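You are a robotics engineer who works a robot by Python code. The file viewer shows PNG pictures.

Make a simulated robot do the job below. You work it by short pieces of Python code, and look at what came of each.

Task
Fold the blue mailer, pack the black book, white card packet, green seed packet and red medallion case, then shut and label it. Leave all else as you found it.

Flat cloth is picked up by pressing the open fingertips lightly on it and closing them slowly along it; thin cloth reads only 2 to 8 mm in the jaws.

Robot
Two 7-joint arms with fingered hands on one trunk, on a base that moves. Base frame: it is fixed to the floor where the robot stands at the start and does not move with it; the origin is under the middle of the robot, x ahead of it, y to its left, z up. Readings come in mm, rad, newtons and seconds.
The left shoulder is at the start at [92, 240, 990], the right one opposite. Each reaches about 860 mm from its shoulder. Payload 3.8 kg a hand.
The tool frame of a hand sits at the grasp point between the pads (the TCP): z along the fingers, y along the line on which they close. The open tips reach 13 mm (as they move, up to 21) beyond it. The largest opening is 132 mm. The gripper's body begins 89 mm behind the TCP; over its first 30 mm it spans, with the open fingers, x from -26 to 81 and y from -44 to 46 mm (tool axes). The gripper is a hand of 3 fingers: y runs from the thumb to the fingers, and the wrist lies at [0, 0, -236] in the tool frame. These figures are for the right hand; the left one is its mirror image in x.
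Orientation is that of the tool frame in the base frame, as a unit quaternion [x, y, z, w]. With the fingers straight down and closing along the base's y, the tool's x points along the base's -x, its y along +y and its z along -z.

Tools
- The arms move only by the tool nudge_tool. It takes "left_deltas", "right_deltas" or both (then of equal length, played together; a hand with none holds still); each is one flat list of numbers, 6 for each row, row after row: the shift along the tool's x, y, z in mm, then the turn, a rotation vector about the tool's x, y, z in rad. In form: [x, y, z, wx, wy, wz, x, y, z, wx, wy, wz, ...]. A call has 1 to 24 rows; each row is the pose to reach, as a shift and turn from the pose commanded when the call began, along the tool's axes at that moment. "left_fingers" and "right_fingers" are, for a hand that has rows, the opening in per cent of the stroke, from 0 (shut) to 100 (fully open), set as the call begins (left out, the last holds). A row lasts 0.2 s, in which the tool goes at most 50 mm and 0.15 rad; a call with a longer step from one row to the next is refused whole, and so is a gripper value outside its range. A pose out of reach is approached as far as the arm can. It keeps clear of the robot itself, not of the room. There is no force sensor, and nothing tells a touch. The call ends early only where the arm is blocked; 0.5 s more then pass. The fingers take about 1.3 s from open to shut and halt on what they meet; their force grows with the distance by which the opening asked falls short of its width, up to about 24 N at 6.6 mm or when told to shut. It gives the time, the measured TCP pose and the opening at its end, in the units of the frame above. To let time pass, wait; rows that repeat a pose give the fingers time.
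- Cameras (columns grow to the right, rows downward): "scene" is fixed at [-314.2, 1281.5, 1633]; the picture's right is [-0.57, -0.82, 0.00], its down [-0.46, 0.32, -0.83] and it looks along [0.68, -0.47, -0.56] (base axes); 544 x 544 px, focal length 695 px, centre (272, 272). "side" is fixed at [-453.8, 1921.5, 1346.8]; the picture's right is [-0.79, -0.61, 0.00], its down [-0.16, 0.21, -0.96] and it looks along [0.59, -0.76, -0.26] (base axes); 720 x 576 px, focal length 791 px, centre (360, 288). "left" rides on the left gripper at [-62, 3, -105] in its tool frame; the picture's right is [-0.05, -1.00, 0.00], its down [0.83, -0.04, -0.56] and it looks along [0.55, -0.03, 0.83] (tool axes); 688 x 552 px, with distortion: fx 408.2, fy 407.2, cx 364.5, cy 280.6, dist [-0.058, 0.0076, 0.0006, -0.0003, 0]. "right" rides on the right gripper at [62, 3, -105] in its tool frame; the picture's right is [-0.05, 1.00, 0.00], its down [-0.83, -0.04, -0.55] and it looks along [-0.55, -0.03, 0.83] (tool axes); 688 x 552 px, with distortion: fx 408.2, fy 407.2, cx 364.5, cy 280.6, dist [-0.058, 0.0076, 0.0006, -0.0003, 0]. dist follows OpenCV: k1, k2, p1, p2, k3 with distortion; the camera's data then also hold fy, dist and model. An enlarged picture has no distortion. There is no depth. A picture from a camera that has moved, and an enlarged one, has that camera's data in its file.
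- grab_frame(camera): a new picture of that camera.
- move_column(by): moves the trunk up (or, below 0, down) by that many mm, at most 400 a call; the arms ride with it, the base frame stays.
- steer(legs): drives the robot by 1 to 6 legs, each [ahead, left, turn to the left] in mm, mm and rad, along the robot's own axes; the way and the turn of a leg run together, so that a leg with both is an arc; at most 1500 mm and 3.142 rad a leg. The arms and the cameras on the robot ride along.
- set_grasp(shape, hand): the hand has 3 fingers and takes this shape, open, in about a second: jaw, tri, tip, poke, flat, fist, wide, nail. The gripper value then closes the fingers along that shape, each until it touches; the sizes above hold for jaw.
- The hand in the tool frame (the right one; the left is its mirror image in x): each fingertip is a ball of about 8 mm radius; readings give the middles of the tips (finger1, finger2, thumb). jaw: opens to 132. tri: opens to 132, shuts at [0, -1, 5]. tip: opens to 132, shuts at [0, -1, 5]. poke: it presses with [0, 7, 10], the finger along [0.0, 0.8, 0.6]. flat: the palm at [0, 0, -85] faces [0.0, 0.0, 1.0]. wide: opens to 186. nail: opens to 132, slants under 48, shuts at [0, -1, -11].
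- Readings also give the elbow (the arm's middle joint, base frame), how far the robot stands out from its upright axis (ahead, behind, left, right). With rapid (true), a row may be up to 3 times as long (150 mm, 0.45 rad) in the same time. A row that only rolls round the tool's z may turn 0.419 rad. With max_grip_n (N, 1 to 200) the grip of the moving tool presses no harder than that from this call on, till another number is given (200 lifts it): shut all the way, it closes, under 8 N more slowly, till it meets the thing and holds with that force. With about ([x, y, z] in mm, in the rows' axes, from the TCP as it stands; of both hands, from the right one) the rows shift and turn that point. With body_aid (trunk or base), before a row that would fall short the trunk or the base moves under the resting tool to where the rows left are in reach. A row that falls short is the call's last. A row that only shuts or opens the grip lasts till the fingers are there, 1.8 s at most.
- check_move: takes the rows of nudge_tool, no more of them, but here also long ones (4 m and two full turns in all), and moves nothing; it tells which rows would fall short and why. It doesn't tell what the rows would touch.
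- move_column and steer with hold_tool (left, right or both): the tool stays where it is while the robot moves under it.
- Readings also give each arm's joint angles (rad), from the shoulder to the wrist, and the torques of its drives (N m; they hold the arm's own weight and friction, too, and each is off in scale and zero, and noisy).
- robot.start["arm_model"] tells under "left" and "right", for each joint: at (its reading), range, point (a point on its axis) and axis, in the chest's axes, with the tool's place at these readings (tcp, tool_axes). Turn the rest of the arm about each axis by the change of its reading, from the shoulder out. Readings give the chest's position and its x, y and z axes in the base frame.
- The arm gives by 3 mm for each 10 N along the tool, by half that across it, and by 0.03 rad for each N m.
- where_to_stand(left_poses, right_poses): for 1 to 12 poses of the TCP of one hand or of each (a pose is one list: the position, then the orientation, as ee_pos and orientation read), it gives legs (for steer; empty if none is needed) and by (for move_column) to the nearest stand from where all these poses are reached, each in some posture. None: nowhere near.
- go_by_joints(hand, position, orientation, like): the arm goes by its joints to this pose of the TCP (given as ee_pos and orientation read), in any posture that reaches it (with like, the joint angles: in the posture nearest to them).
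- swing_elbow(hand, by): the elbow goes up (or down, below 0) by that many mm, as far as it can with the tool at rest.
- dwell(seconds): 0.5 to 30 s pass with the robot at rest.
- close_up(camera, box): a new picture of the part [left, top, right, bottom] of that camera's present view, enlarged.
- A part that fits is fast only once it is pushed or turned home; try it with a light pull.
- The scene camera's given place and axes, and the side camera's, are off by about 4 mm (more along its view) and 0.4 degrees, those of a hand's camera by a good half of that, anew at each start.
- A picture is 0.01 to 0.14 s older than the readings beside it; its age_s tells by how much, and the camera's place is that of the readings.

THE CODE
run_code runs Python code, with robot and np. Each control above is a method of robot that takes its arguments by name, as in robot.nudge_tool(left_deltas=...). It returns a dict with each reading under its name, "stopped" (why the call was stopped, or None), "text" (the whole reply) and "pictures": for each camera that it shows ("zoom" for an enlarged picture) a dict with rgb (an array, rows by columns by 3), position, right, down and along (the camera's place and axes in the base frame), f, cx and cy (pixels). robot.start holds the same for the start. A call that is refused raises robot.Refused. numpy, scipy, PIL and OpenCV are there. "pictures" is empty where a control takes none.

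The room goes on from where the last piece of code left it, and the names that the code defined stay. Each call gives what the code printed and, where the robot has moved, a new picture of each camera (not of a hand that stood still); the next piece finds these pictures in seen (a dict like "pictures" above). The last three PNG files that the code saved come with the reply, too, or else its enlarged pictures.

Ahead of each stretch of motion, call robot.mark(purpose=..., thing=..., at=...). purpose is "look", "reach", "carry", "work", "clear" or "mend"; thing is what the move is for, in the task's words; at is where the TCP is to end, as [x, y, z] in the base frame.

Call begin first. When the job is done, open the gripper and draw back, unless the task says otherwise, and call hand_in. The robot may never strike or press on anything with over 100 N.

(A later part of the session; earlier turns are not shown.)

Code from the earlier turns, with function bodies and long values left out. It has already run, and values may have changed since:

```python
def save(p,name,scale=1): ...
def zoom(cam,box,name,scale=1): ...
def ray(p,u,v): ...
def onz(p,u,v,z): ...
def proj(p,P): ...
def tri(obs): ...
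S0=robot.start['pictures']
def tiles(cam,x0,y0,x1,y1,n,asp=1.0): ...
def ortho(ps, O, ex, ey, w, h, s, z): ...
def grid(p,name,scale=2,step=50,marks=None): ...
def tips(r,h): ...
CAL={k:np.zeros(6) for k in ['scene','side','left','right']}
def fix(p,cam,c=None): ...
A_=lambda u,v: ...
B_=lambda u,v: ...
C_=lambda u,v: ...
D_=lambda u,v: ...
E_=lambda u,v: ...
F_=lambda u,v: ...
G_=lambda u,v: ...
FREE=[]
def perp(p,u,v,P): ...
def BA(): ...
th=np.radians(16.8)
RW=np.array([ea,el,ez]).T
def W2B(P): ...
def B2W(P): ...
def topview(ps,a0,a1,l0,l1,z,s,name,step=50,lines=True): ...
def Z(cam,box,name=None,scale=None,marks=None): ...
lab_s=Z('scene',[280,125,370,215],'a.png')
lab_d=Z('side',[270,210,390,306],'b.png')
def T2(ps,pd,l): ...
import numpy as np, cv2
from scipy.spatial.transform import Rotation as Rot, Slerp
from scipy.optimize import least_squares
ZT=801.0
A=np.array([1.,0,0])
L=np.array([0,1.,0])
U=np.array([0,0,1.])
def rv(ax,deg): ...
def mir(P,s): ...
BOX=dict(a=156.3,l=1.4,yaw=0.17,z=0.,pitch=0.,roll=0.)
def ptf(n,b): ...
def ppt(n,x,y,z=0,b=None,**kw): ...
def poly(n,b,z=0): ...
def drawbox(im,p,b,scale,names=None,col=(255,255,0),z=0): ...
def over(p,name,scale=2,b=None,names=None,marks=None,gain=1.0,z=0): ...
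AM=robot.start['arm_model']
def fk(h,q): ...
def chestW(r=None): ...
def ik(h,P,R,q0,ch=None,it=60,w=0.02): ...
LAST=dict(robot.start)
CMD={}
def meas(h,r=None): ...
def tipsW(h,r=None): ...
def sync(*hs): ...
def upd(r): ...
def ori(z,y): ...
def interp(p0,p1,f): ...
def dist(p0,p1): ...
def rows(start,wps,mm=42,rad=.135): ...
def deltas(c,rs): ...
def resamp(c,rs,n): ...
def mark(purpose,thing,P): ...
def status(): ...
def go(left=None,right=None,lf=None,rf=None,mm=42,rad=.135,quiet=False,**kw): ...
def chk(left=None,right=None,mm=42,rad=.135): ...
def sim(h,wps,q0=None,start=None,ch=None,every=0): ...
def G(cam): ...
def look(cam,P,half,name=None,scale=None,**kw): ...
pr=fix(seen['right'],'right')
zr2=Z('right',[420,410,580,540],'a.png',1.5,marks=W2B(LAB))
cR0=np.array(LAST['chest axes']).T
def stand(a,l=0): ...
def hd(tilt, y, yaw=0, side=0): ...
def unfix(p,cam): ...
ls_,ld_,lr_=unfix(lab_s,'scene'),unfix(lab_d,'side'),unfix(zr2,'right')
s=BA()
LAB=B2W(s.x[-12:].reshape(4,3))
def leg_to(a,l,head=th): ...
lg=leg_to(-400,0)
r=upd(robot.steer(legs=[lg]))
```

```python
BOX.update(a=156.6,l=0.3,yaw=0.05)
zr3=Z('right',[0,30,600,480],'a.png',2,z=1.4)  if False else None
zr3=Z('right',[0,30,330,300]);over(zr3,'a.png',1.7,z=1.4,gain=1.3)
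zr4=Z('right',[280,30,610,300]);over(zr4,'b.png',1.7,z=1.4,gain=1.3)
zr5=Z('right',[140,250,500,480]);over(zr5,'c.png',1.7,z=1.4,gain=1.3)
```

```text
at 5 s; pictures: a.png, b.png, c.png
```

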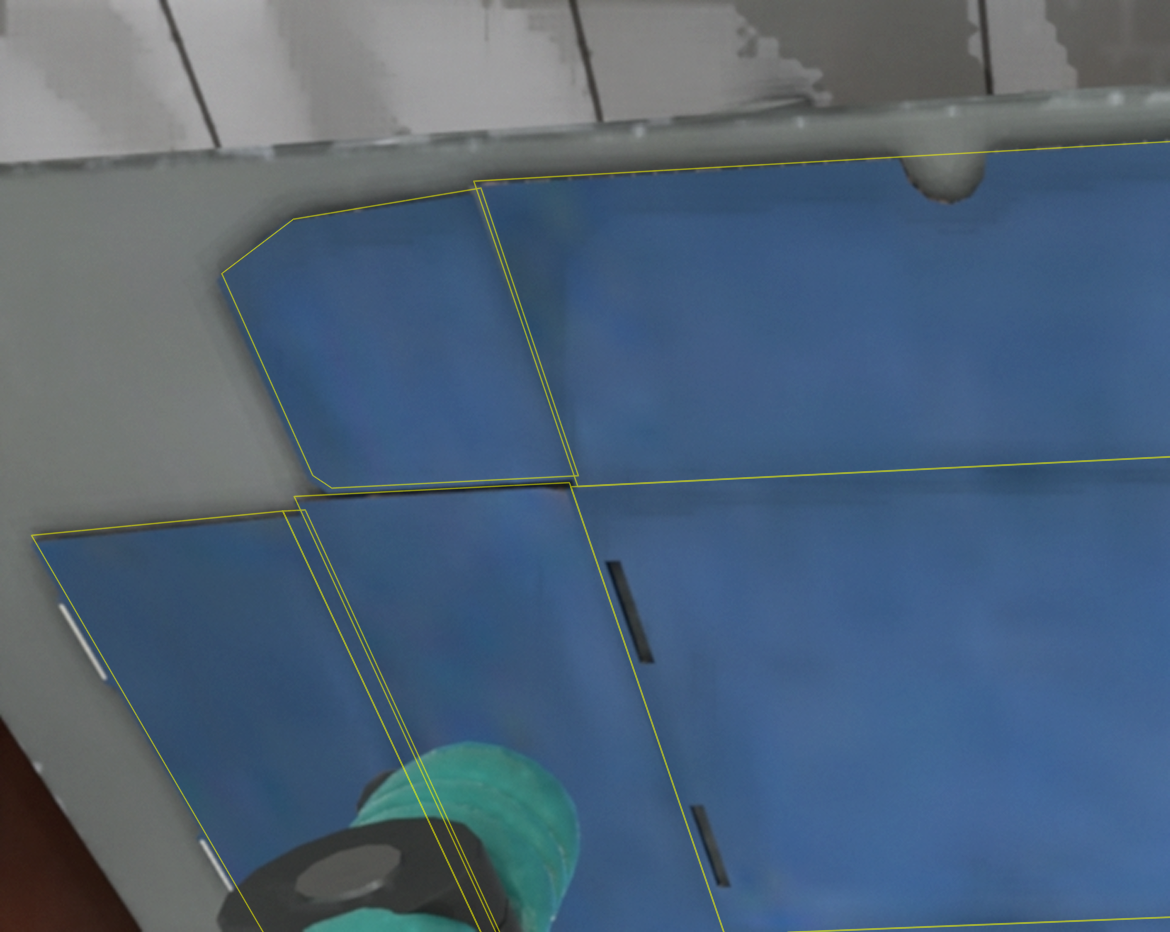

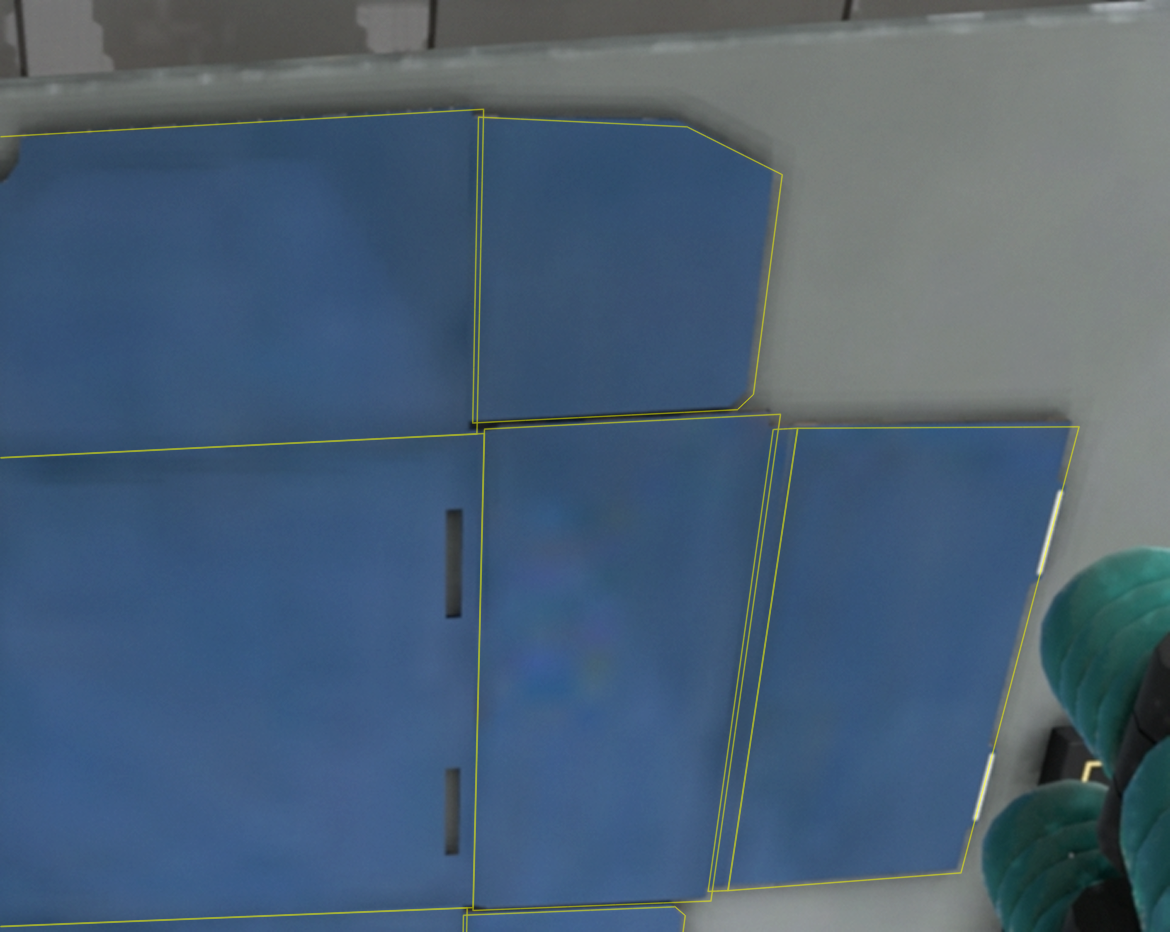

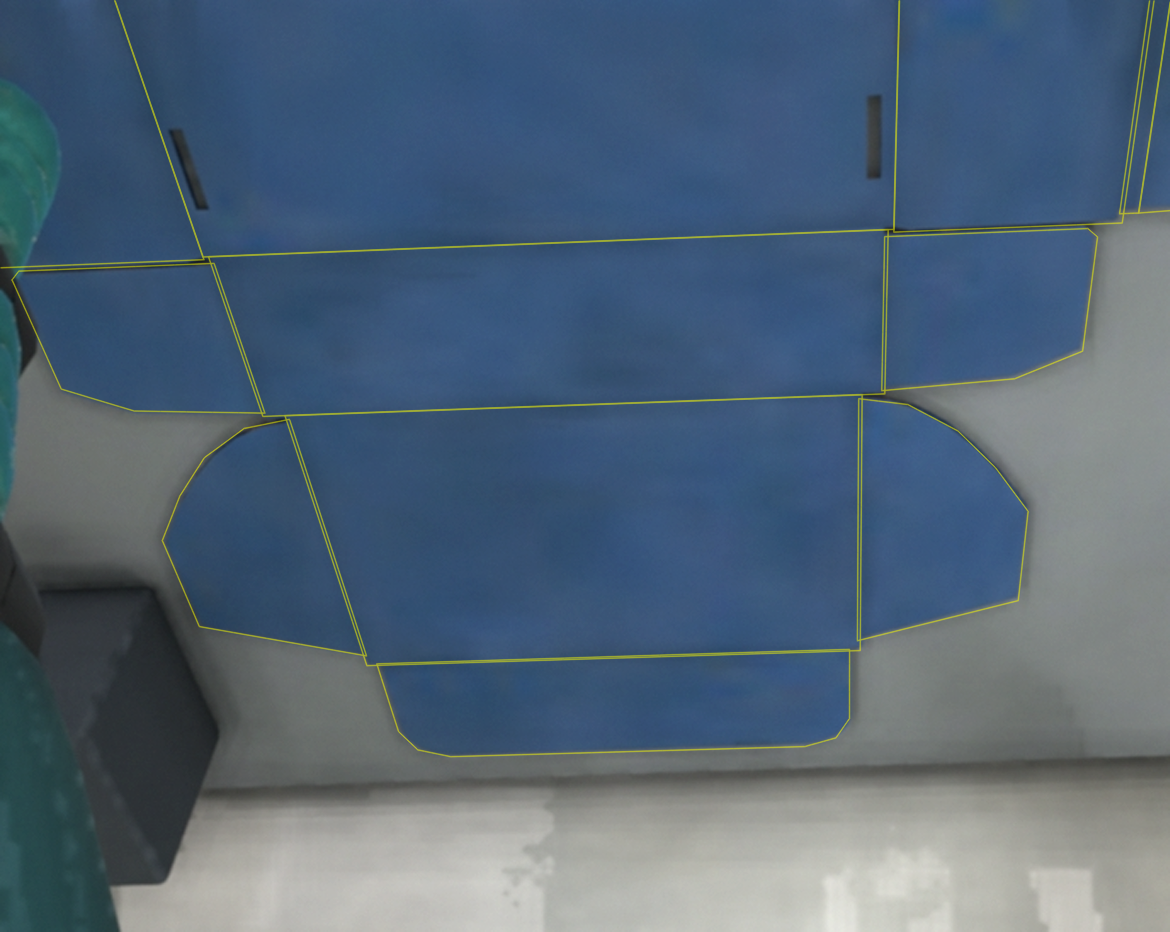

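```python
def level(R,tp):
    # roll the hand about its x so that lowest finger and thumb are level
    best=None
    for d in np.arange(-8,8,.05):
        Rr=R@rv(A,d);z=(np.array(tp)@Rr.T)[:,2];e=abs(min(z[0],z[1])-z[2])
        if best is None or e<best[0]: best=(e,Rr,z[2])
    return best[1],best[2]
tpR=[[12,63,7],[-12,63,7],[0,-64,6]]
for y in (L,-L):
    Rh,dz=level(hd(22,y),tpR)
    w=[((130,-35,900),Rh),((150,-35,815),Rh),((45,-35,815),Rh)]
    if y[1]<0: w=[((60,30,1020),hd(10,A))]+w
    sim('right',w);chk(right=w)
Rs=hd(20,L,side=-20)
print(Rs.round(2))
w=[((200,260,950),Rs),((300,170,815),Rs)]
sim('left',w,every=3);chk(left=w)
```

```text
right rows 12 worst 0.1 margins [0.89 0.9  1.1  0.37 1.21 0.12 2.75] end q [ 1.76  0.78 -1.47  2.15  1.   -1.44  0.25] elbow [ -14. -338. 1090.]
every row is in reach
right fingertips at the last pose, as now bent (base frame): [[464.0, 399.0, 810.0], [485.0, 405.0, 819.0], [520.0, 260.0, 809.0]]
right rows 30 worst 13.9 margins [0.66 0.85 1.   0.44 1.04 0.06 0.03] end q [ 1.21  0.51 -0.87  2.07  0.63 -1.94  2.91] elbow [ -72. -313.  919.]
right hand would fall short: row 4, 5 (row 4: joint 7 at its end (1 is at the shoulder); short by 1.0 mm and 0.07 rad; another posture of the arm reaches the last pose; with body_aid the robot looks for a place from which the rows are in reach)
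right fingertips at the last pose, as now bent (base frame): [[528.0, 263.0, 819.0], [507.0, 257.0, 810.0], [476.0, 403.0, 809.0]]
[[-0.94  0.    0.34]
 [-0.12  0.94 -0.32]
 [-0.32 -0.34 -0.88]]
   [  25.  398. 1049.] [ 0.3   2.18  0.22  1.78 -0.96  1.47 -1.18] 0.0 [-272.  499. 1280.]
   [ 112.  329. 1000.] [-0.19  2.36  0.48  1.69 -0.79  1.02 -1.21] 0.0 [-213.  460. 1295.]
   [200. 260. 950.] [-0.61  2.52  0.75  1.52 -0.68  0.7  -1.25] 0.0 [-145.  426. 1265.]
   [260. 206. 869.] [-0.84  2.55  0.92  1.55 -0.93  0.5  -1.06] 56.5 [-123.  424. 1229.]
left rows 12 worst 122.3 margins [0.31 0.02 1.56 0.73 1.84 0.54 1.75] end q [-0.84  2.55  0.87  1.63 -1.02  0.37 -0.97] elbow [-123.  425. 1228.]
left hand would fall short: row 2 (row 2: joint 1, 2 at its end (1 is at the shoulder); short by 125.0 mm and 0.0 rad; another posture of the arm reaches the last pose; with body_aid the robot looks for a place from which the rows are in reach)
left fingertips at the last pose, as now bent (base frame): [[672.0, 670.0, 790.0], [651.0, 661.0, 782.0], [702.0, 532.0, 838.0]]
at 5 s; pictures: scene, side
```

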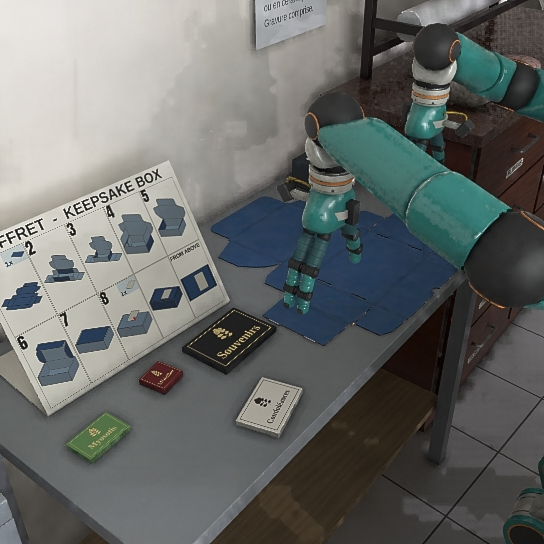

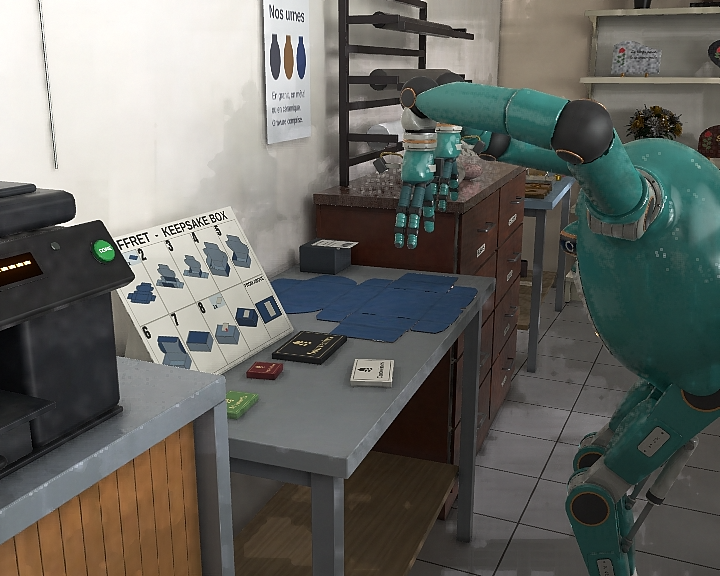

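```python
def sols(h,P,R,n=60,seed=0):
    rg=np.array(AM[h]['range']);rng=np.random.default_rng(seed);out=[]
    for i in range(n):
        q,e,a,pts=ik(h,np.array(P,float),R,rng.uniform(rg[:,0],rg[:,1])*.8,it=120)
        if e<1 and a<.01 and all(abs(q-o[0]).max()>.6 for o in out): out.append((q,pts[3]))
    for q,el_ in out: print(q.round(2),el_.round(0),'dq',round(abs(q-LAST[h+'_joint angles']).max(),2))
    return [o[0] for o in out]
Ph=np.array([230,240,930.])
QS=sols('left',Ph,Rs)
Rend=ori([0.25,-.5,-.83],A)
for q in QS:
    sim('left',[((300,170,815),Rs),((270,170,920),Rs@rv(U,20)),((140,165,980),Rend),((70,165,970),Rend)],q,start=(Ph,Rs))
```

```text
[ 1.2   0.87 -0.2   1.55 -1.99  1.67 -0.96] [-88. 419. 989.] dq 1.21
[ 1.59  1.3  -1.06  1.57 -1.48  1.13 -0.87] [-105.  472. 1125.] dq 1.18
[ 2.18  1.32 -1.93  1.58 -1.1   0.77 -1.  ] [-105.  449. 1222.] dq 2.06
[ 1.19  0.67  0.03  1.55  0.92 -1.86  2.07] [-78. 373. 953.] dq 3.53
[ 1.44  1.22 -0.81  1.57  1.54 -1.26  2.27] [-103.  469. 1091.] dq 3.42
left rows 18 worst 0.0 margins [1.56 1.08 2.04 0.36 0.77 0.42 0.83] end q [ 1.12  1.33 -0.39  2.15 -1.48  1.31 -2.04] elbow [-159.  509. 1069.]
left rows 18 worst 0.0 margins [1.27 1.   1.41 0.34 1.26 0.88 0.78] end q [ 1.5   1.56 -0.93  2.17 -1.33  1.   -2.09] elbow [-175.  517. 1156.]
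left rows 18 worst 0.0 margins [0.86 0.94 0.66 0.33 1.61 1.1  0.7 ] end q [ 1.93  1.62 -1.45  2.18 -1.25  0.84 -2.15] elbow [-180.  510. 1201.]
left rows 18 worst 0.0 margins [1.64 0.93 2.26 0.37 1.28 0.25 0.94] end q [ 1.05  1.18 -0.23  2.15  1.58 -1.48  1.11] elbow [-149.  493. 1025.]
left rows 18 worst 0.0 margins [1.4  1.08 1.64 0.35 1.11 0.75 0.73] end q [ 1.31  1.49 -0.67  2.16  1.75 -1.11  1.07] elbow [-169.  518. 1123.]
at 5 s; pictures: none, as the robot has not moved
```

```python
Rh,dz=level(hd(15,L),tpR)
Ph0=np.array([153,-38,803.8+8.3-dz+25])
mark('reach','blue mailer',Ph0-U*28)
r=go(right=[((135,-20,900),Rh),(Ph0,Rh,35)],rf=85)
print(LAST['right_fingertips'],tipsW('right').round(1),LAST['right_joint torques'])
```

```text
left [  -4.9  420.6 1066. ] err [-0.2  0.1  0.3] [0. 0. 0.] w 132.1 jaw q [ 0.51  2.09  0.13  1.81 -1.03  1.66 -1.15] elb [-286.  516. 1263.]
right [154.1 -36.7 846.6] err [1.1 1.3 1.7] [ 0.   0.2 -0.1] w 111.2 jaw q [ 1.74  0.73 -1.25  1.67  1.23 -1.45 -0.24] elb [ -12. -326. 1084.]
[[12.5, 64.4, 5.1], [-12.4, 64.3, 5.7], [0.2, -64.8, 3.7]] [[ 142.9   27.9  840.6]
 [ 167.1   27.7  846.3]
 [ 155.2 -101.3  840.9]] [13.72, 4.36, 7.23, 1.46, -0.26, 0.07, -0.04]
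at 7 s; pictures: scene, right, side
```

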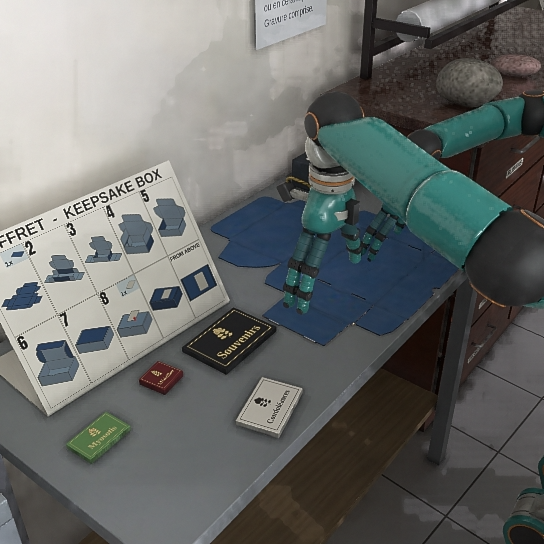

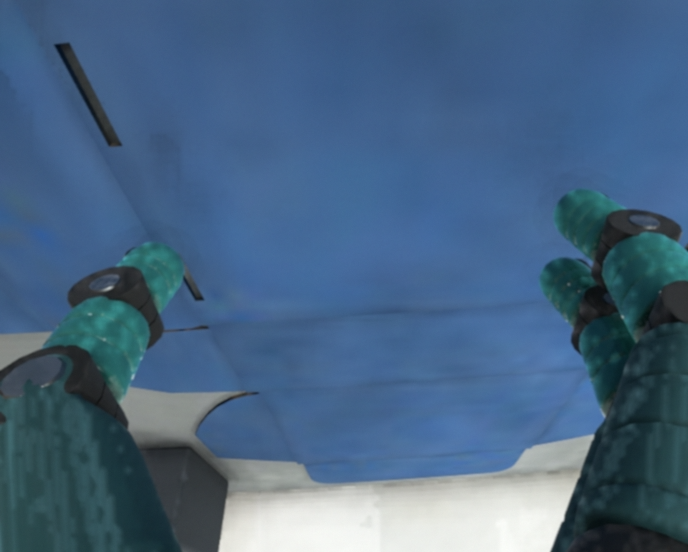

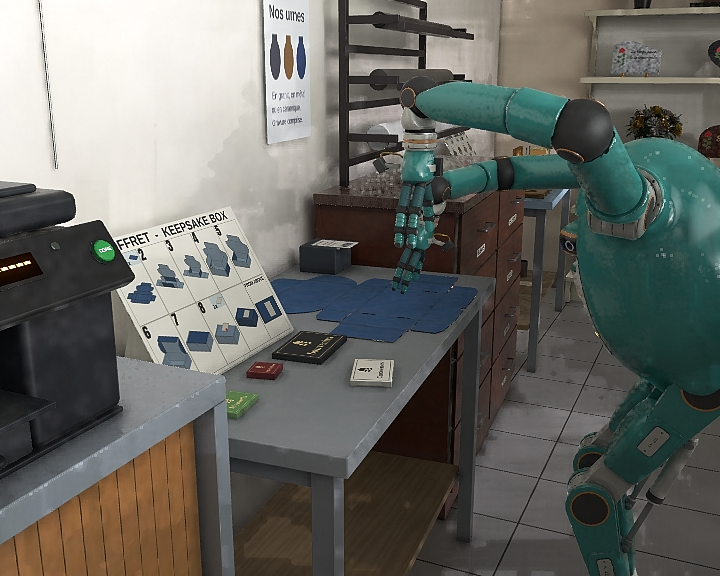

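```python
P=CMD['right'][0]
r=go(right=[(P-U*22,None,22),(P-U*31.5,None,5)])
print(LAST['right_fingertips'],tipsW('right').round(1),LAST['right_joint torques'])
```

```text
left [  -6.5  420.9 1066.6] err [-1.9  0.4  0.9] [0. 0. 0.] w 132.1 jaw q [ 0.51  2.09  0.13  1.81 -1.03  1.66 -1.15] elb [-286.  516. 1263.]
right [152.  -35.3 818.4] err [-1.   2.7  5. ] [-0.4  0.  -0. ] w 111.2 jaw q [ 1.69  0.7  -1.28  1.65  1.18 -1.42 -0.24] elb [ -14. -321. 1070.]
[[12.5, 64.4, 5.1], [-12.4, 64.3, 5.7], [0.2, -65.9, 4.2]] [[ 140.7   29.2  811.9]
 [ 164.9   29.1  817.7]
 [ 153.4 -101.1  812.6]] [11.28, 4.16, 3.84, 0.66, -0.09, 0.04, -0.06]
at 8 s; pictures: scene, right, side
```

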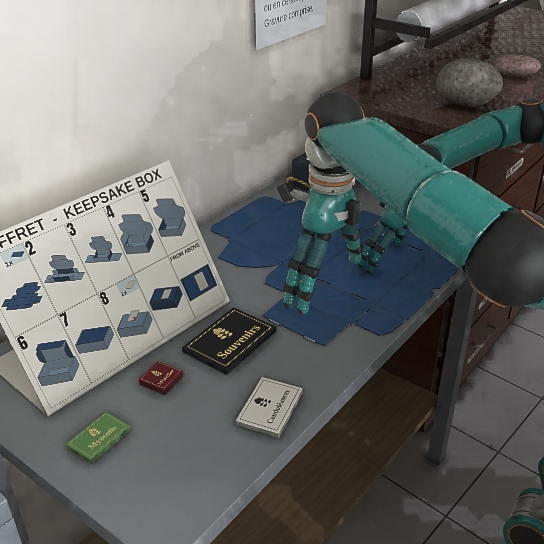

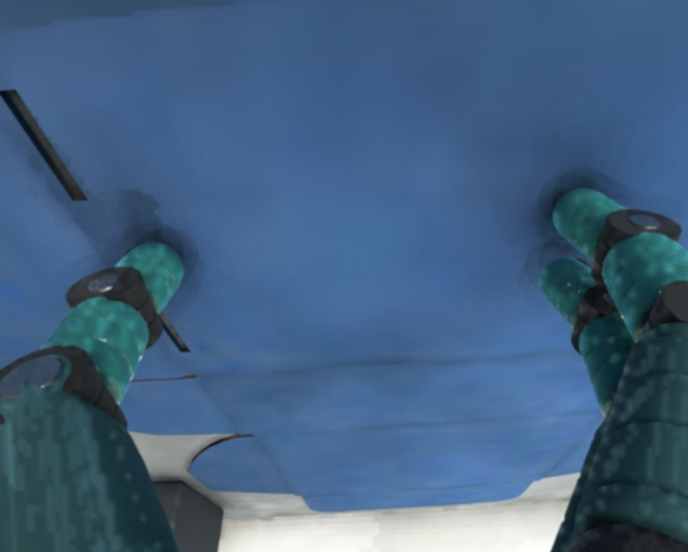

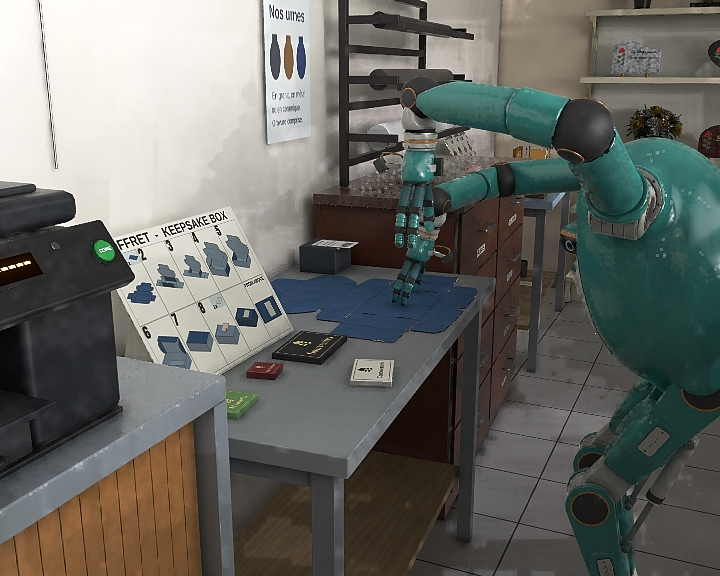

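```python
P=CMD['right'][0]
mark('work','blue mailer',P-A*110)
r=go(right=[(P-A*10,None,10),(P-A*100,None,20),(P-A*110,None,10)])
print(LAST['right_fingertips'],tipsW('right').round(1),LAST['right_joint torques'])
BOX['a']-=110
p=look('side',[80,0,803],330,'a.png',z=1.4)
over(G('right'),'b.png',1.5,z=1.4)
```

```text
left [  -6.2  420.6 1066.6] err [-1.5  0.1  0.9] [0. 0. 0.] w 132.1 jaw q [ 0.52  2.09  0.13  1.81 -1.03  1.66 -1.15] elb [-285.  516. 1258.]
right [ 44.4 -36.4 817.3] err [1.4 1.6 3.9] [-0.3 -0.5  0.6] w 111.3 jaw q [ 1.65  0.76 -1.3   2.07  1.1  -1.53  0.09] elb [ -19. -342. 1063.]
[[12.1, 65.8, 4.9], [-12.4, 64.3, 5.7], [-0.8, -65.5, 3.7]] [[  32.8   29.4  811.1]
 [  56.7   28.2  816.8]
 [  47.3 -101.7  812.2]] [8.29, 2.65, 3.75, 1.84, 0.66, 0.32, 0.17]
at 10 s; pictures: scene, right, side, a.png, b.png
```

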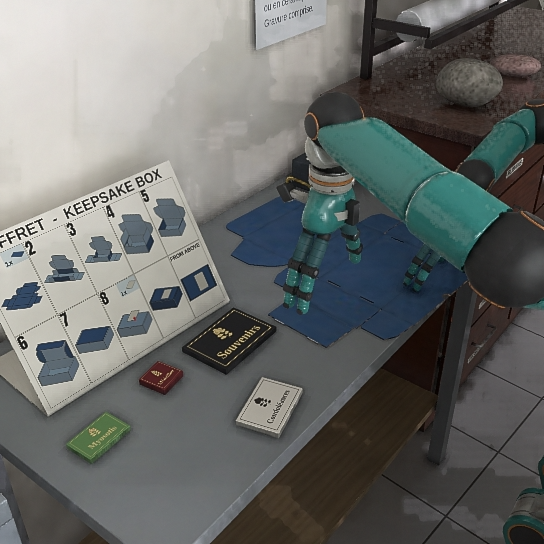

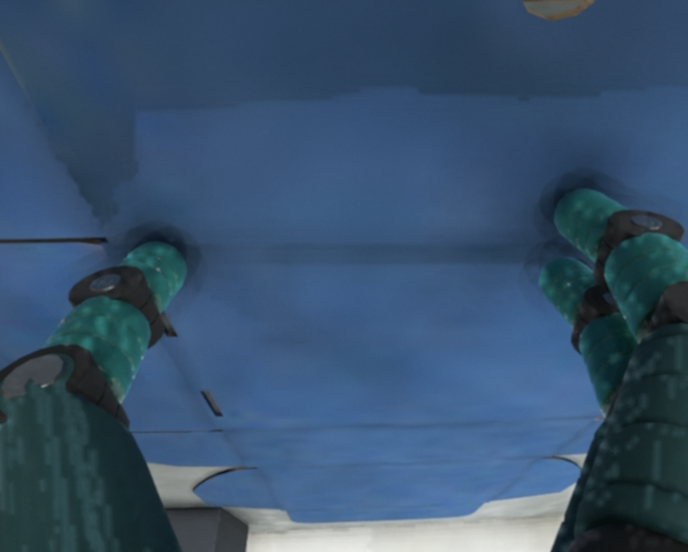

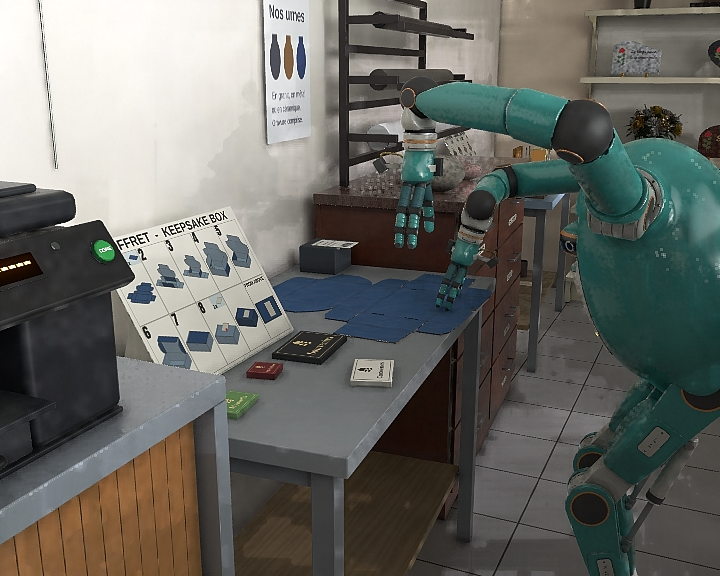

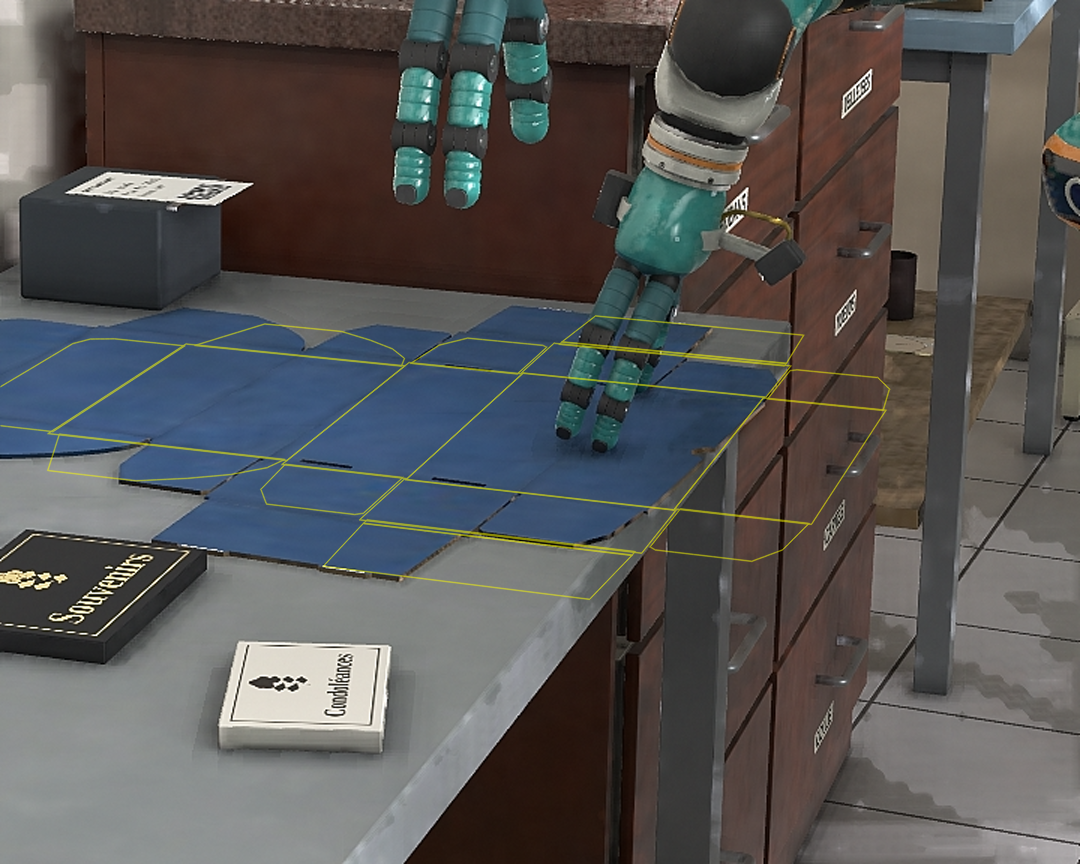

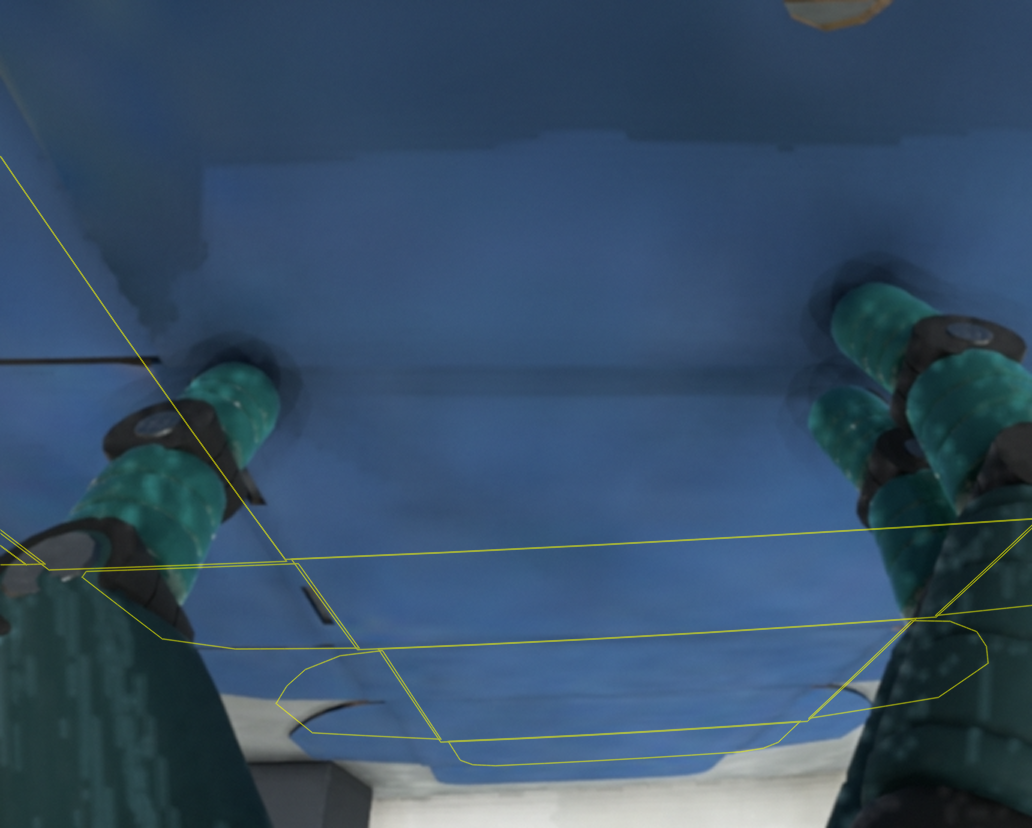

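```python
def bluemask(p):
    f=p['rgb'].astype(float);return ((f[...,2]-f[...,0])/(f.sum(-1)+20)>0.13)
def fitbox(obs,names,b=None,prior=None):
    b=dict(BOX if b is None else b)
    def res(x):
        bb=dict(b,**dict(zip(names,x)));out=[]
        for p,sc,u,v,n,X in obs: out+=list(perp(p,u/sc,v/sc,W2B(ppt(n,*X,b=bb))))
        return np.r_[out,[(x[i]-b[k])*1e-3 for i,k in enumerate(names)]]
    s=least_squares(res,[b[k] for k in names]);b.update(zip(names,map(float,s.x)))
    print({k:round(b[k],1) for k in names},'res',np.linalg.norm(s.fun[:3*len(obs)].reshape(-1,3),axis=1).round(1));return b
ps=look('scene',[230,120,803],260);over(ps,'a.png',2,b=False,gain=1.2)
pd=look('side',[130,180,803],200);over(pd,'b.png',1.5,b=False,gain=1.2)
```

```text
at 10 s; pictures: a.png, b.png
```

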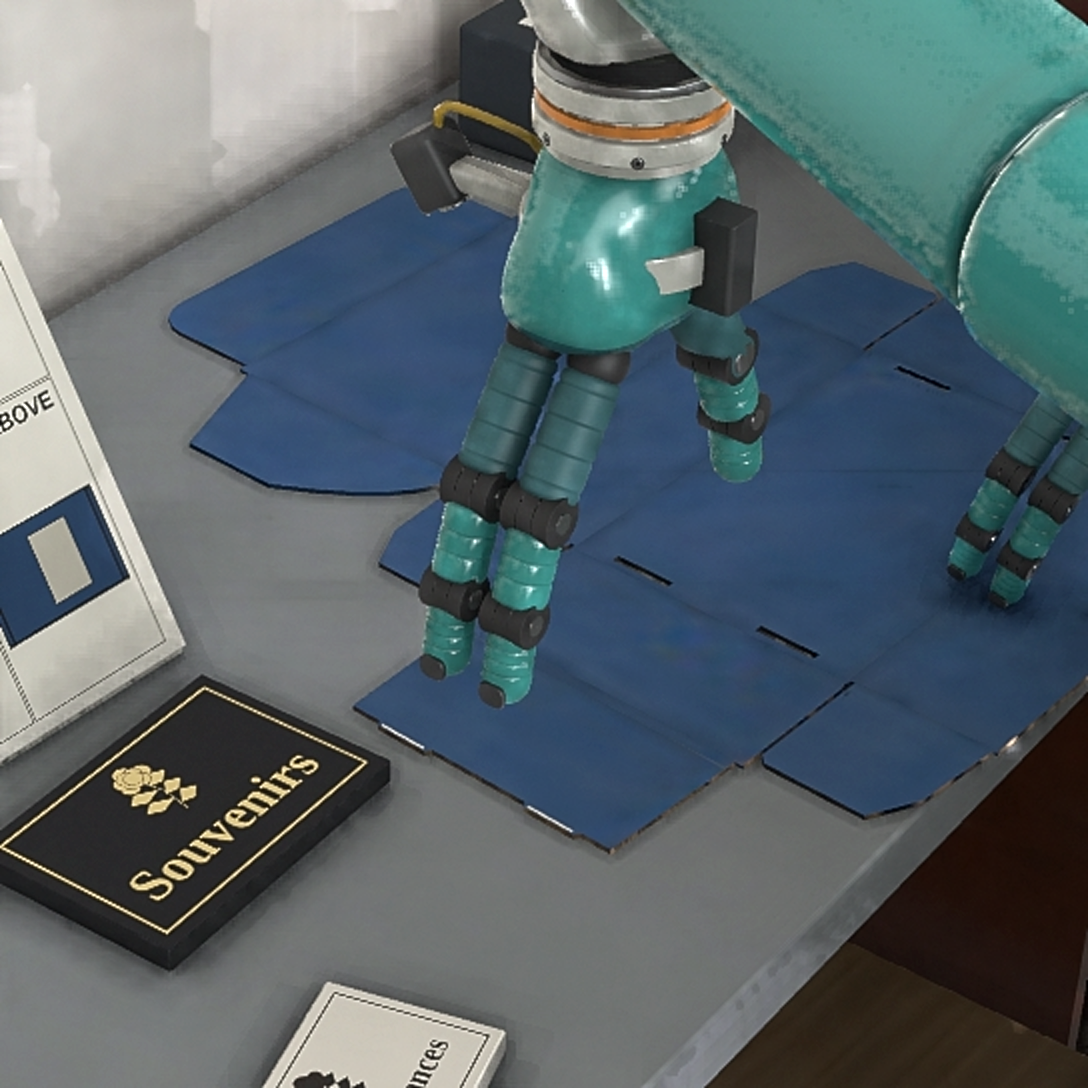

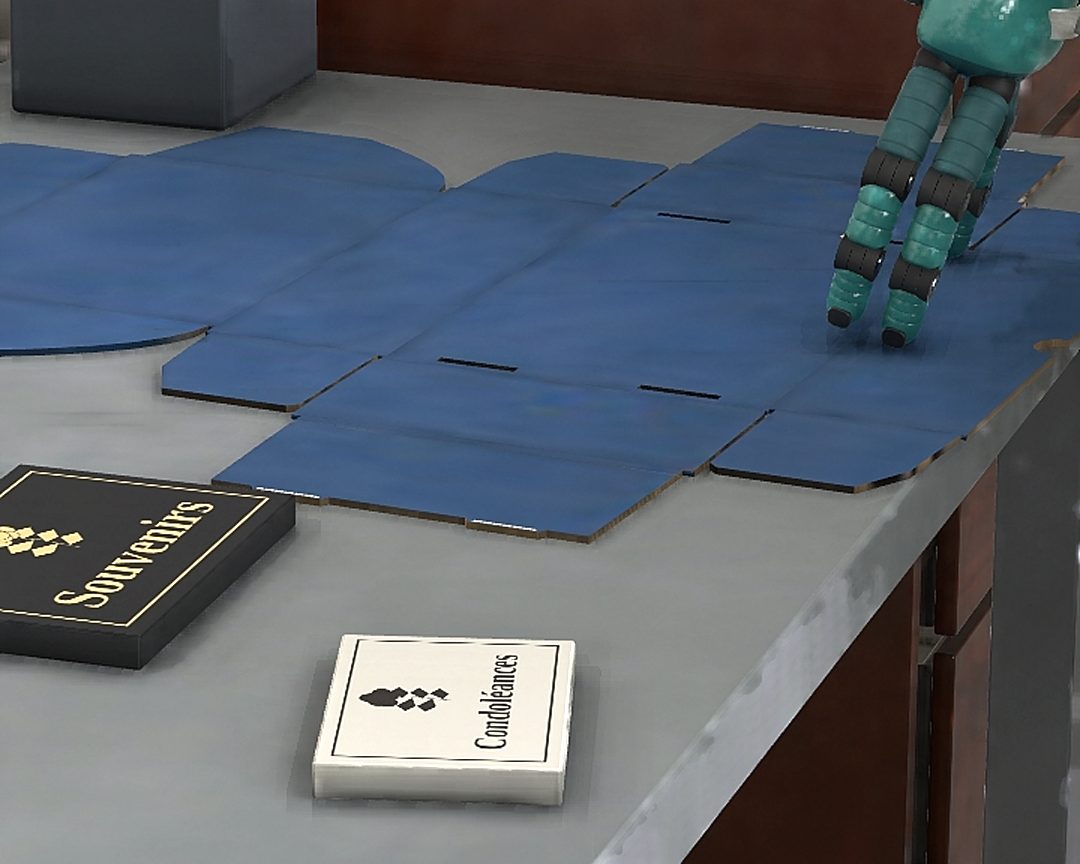

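```python
BOX=fitbox([(ps,2,191,444,'wL',(280.7,181,1.4)),(ps,2,355,706,'IL',(73,284.2,1.4)),(ps,2,610,847,'IL',(-73,284.2,1.4)),(ps,2,865,814,'eFL',(-138.8,194.8,1.4)),(ps,2,855,262,'eBR',(138.8,-194.8,1.4)),(pd,1.5,762,124,'IR',(73,-284.2,1.4)),(pd,1.5,1063,157,'IR',(-73,-284.2,1.4)),(pd,1.5,590,538,'IL',(-73,284.2,1.4))],['a','l','yaw'])
for y in (-195,-121,0,121,195): print(y,ppt('F',-156.6,y).round(1))
p=look('side',tipsW('right')[0]+U*15,50,'a.png',b=False,marks=tipsW('right'),gain=1.3)
p=Z('right',[480,150,688,330]);over(p,'b.png',1.5,b=False,marks=tipsW('right'),gain=1.3)
```

```text
{'a': 129.4, 'l': -3.1, 'yaw': -4.0} res [1.1 0.4 1.1 0.5 0.2 0.9 0.9 0.9]
-195 [ -40.4 -186.7  802.4]
-121 [ -35.2 -112.9  802.4]
0 [-26.8   7.8 802.4]
121 [-18.4 128.5 802.4]
195 [-13.3 202.4 802.4]
at 10 s; pictures: a.png, b.png
```

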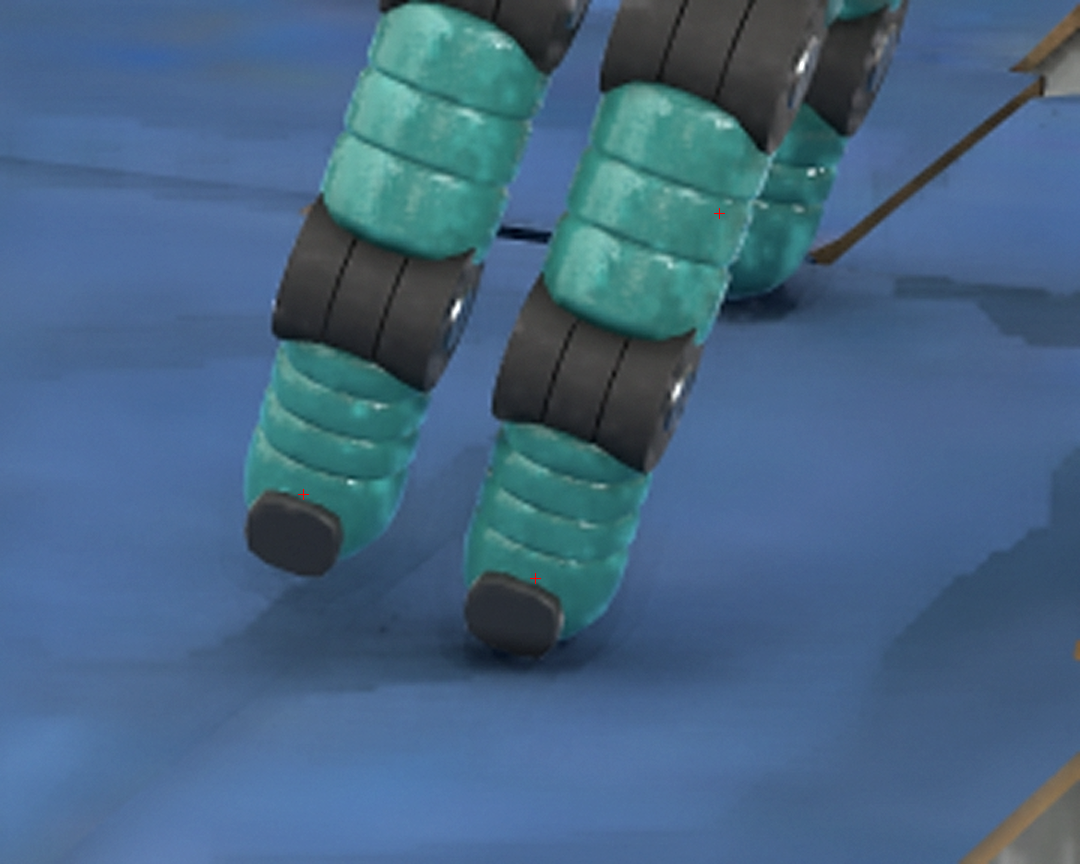

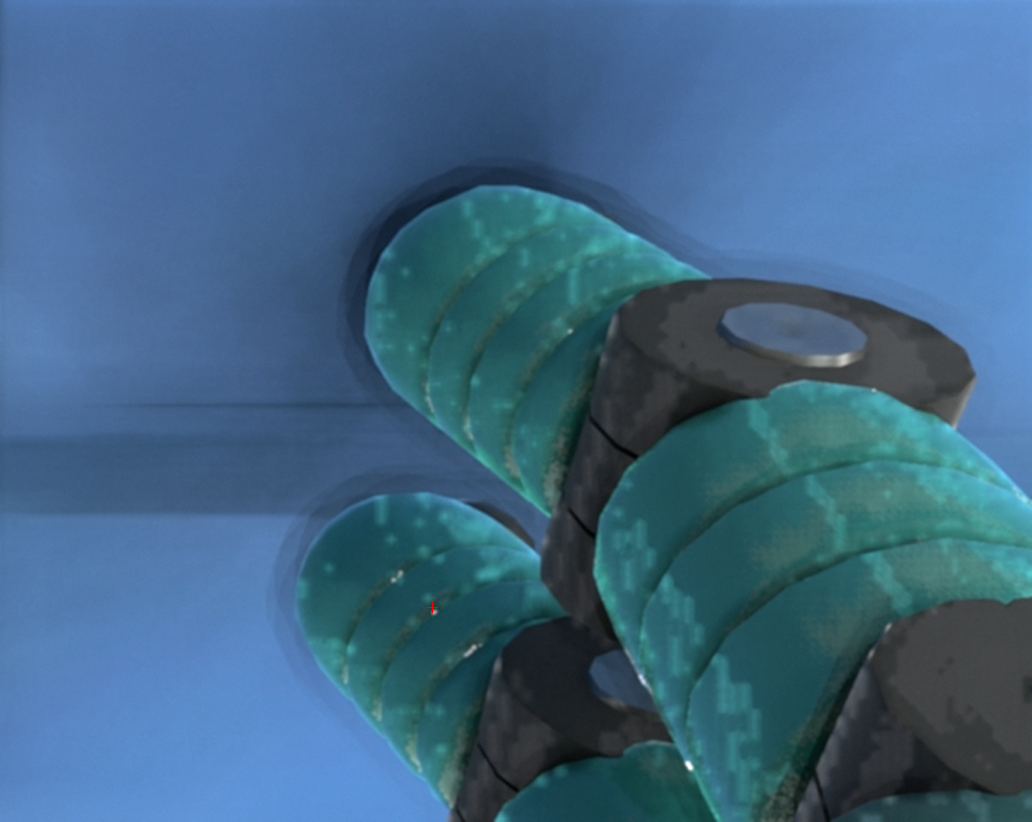

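```python
pa=look('side',tipsW('right')[0]+U*15,50);pb=Z('right',[480,150,688,330])
Pm,Rm=meas('right')
X,e=tri([(pa,681/1.5,397/1.5),(pb,793/1.5,331/1.5)]);print(((B2W(X)-Pm)@Rm).round(1),e)
def toolplane(h,p,u,v,x):
    Pm,Rm=meas(h);o,d=ray(p,u,v);o=(B2W(o)-Pm)@Rm;d=(d@RW)@Rm;return o+d*(x-o[0])/d[0]
print('distal pin',toolplane('right',pb,793/1.5,331/1.5,22).round(1),'mid pin',toolplane('right',pb,1010/1.5,690/1.5,22).round(1))
print('side',toolplane('right',pa,681/1.5,397/1.5,22).round(1),toolplane('right',pa,805/1.5,66/1.5,22).round(1))
pr=G('right');over(pr,'a.png',1.5,z=1.4)
print('thumb distal',toolplane('right',pr,104,283,10).round(1),'mid',toolplane('right',pr,35,374,10).round(1))
print(LAST['right_fingertips'])
```

```text
[ 20.3  65.7 -17.6] [0.2, 0.2]
distal pin [ 22.   63.5 -20.5] mid pin [ 22.   54.  -50.2]
side [ 22.   79.2 -22. ] [ 22.   69.7 -54.7]
thumb distal [ 10.  -67.9 -17.9] mid [ 10.  -64.6 -49.7]
[[12.1, 65.8, 4.9], [-12.4, 64.3, 5.7], [-0.8, -65.5, 3.7]]
at 10 s; pictures: a.png
```

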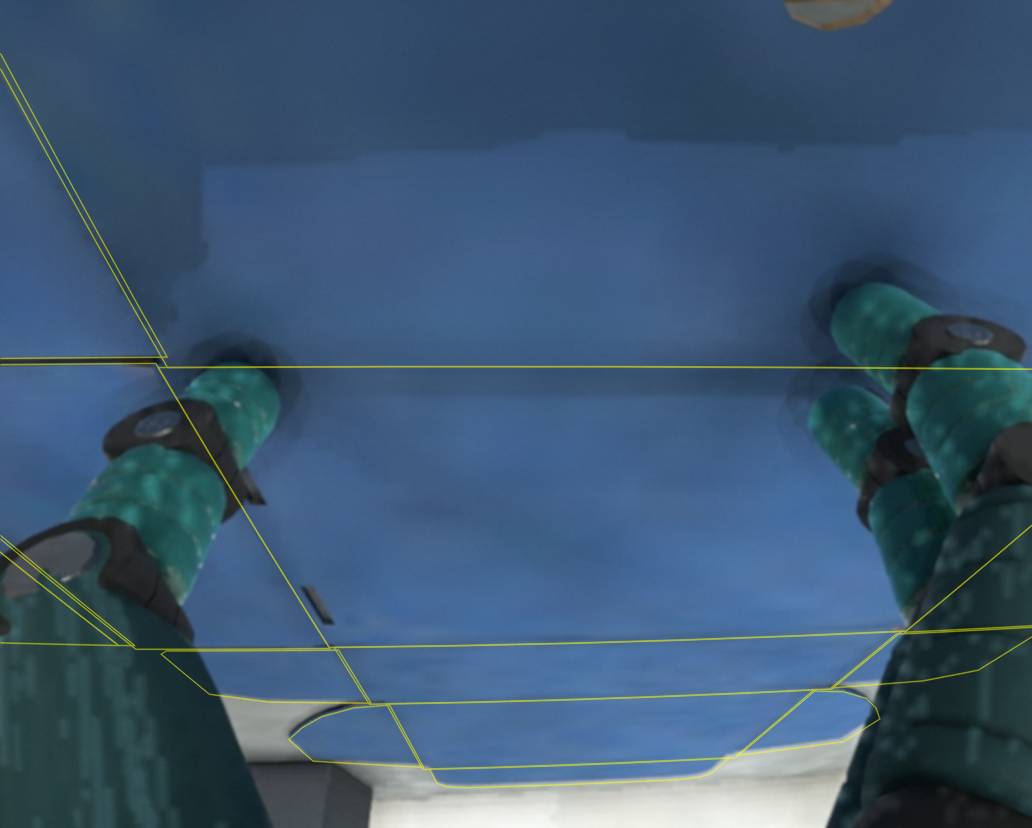

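```python
def BP(x,y,z=0,b=None): # box frame -> W, z above the table
    b=b or BOX;return np.array([b['a'],b['l'],ZT])+rv(U,b['yaw'])@np.array([x,y,z],float)
def BR(R,b=None): return rv(U,(b or BOX)['yaw'])@R
tpO=[[12,74,5],[-12,74,5],[0,-75,4]]
Rh,dz=level(hd(12,L),tpO);Rh=BR(Rh)
Pt=BP(0,-35,2.7+8.3-dz)
P=CMD['right'][0]
mark('mend','blue mailer',Pt)
go(right=[(P+U*14,None,14)],quiet=True)
r=go(right=[(Pt+U*12,Rh,25),(Pt+U*2,None,10),(Pt-U*4.7,None,4)],rf=100)
print(LAST['right_fingertips'],tipsW('right').round(1),LAST['right_joint torques'])
sd=fix(S0['side'],'side')
for v,u in [(200,581),(240,578),(290,585),(340,605)]:
    o,d=ray(sd,u,v);o=B2W(o);d=d@RW;print((o+d*(0-o[1])/d[1]).round(0))
```

```text
left [  -6.3  420.6 1066.8] err [-1.6  0.1  1.1] [0. 0. 0.] w 132.1 jaw q [ 0.52  2.08  0.13  1.81 -1.04  1.66 -1.15] elb [-285.  516. 1258.]
right [126.7 -36.2 815.8] err [-0.3  1.8  2.9] [-0.2 -0.1  0.2] w 131.8 jaw q [ 1.69  0.71 -1.27  1.71  1.21 -1.47 -0.13] elb [ -11. -322. 1066.]
[[12.3, 74.4, 5.7], [-11.8, 74.1, 4.5], [0.3, -76.9, 3.7]] [[ 120.4   38.9  809.1]
 [ 143.7   37.1  815.3]
 [ 122.4 -112.8  810.6]] [11.36, 3.59, 4.69, 1.33, 0.01, -0.05, -0.05]
[-248.    0. 1078.]
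[-248.    0.  989.]
[-271.    0.  877.]
[-323.    0.  766.]
at 12 s; pictures: scene, right, side
```

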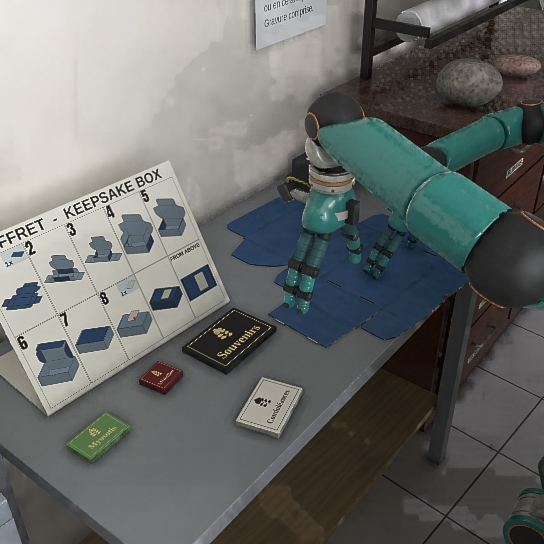

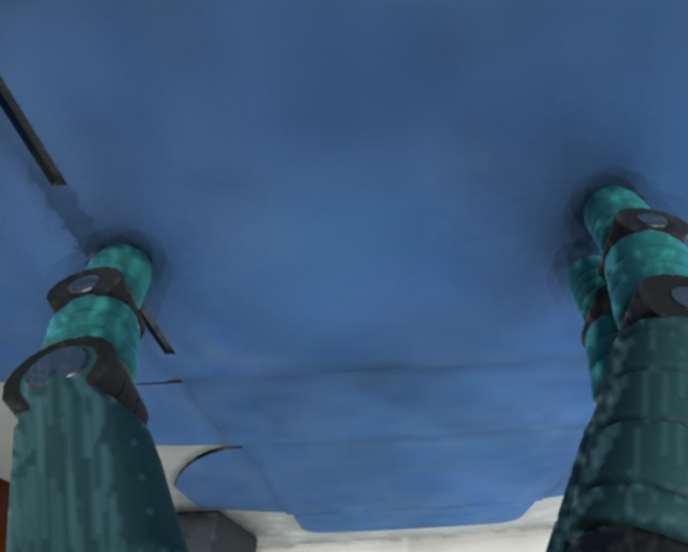

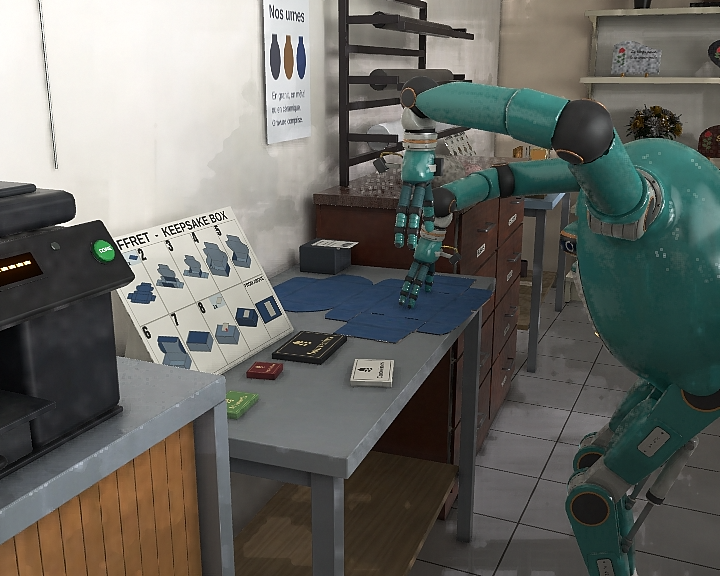

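```python
P,R=CMD['right']
mark('work','blue mailer',P-A*83)
r=go(right=[(P-A*20,rv(U,1)@R,8)])
print(LAST['right_fingertips'],tipsW('right').round(1),LAST['right_joint torques'])
b=dict(BOX,a=BOX['a']-19.5,yaw=BOX['yaw']+1)
over(G('right'),'a.png',1.5,z=1.4,b=b)
p=look('side',[100,150,803],220,'b.png',z=1.4,b=b)
```

```text
left [  -6.1  420.6 1066.7] err [-1.4  0.1  1. ] [0. 0. 0.] w 132.1 jaw q [ 0.52  2.08  0.13  1.81 -1.04  1.66 -1.15] elb [-285.  516. 1258.]
right [107.6 -37.3 816.2] err [0.6 0.7 3.3] [-0.2 -0.2 -0.1] w 131.9 jaw q [ 1.68  0.73 -1.27  1.79  1.2  -1.48 -0.08] elb [ -16. -330. 1066.]
[[12.4, 75.4, 5.1], [-11.8, 74.1, 4.5], [-0.5, -75.5, 3.6]] [[ 100.3   38.7  810.1]
 [ 123.7   36.1  815.8]
 [ 105.2 -112.7  811.2]] [10.57, 3.66, 5.0, 1.04, 0.31, 0.01, 0.0]
at 13 s; pictures: scene, right, side, a.png, b.png
```

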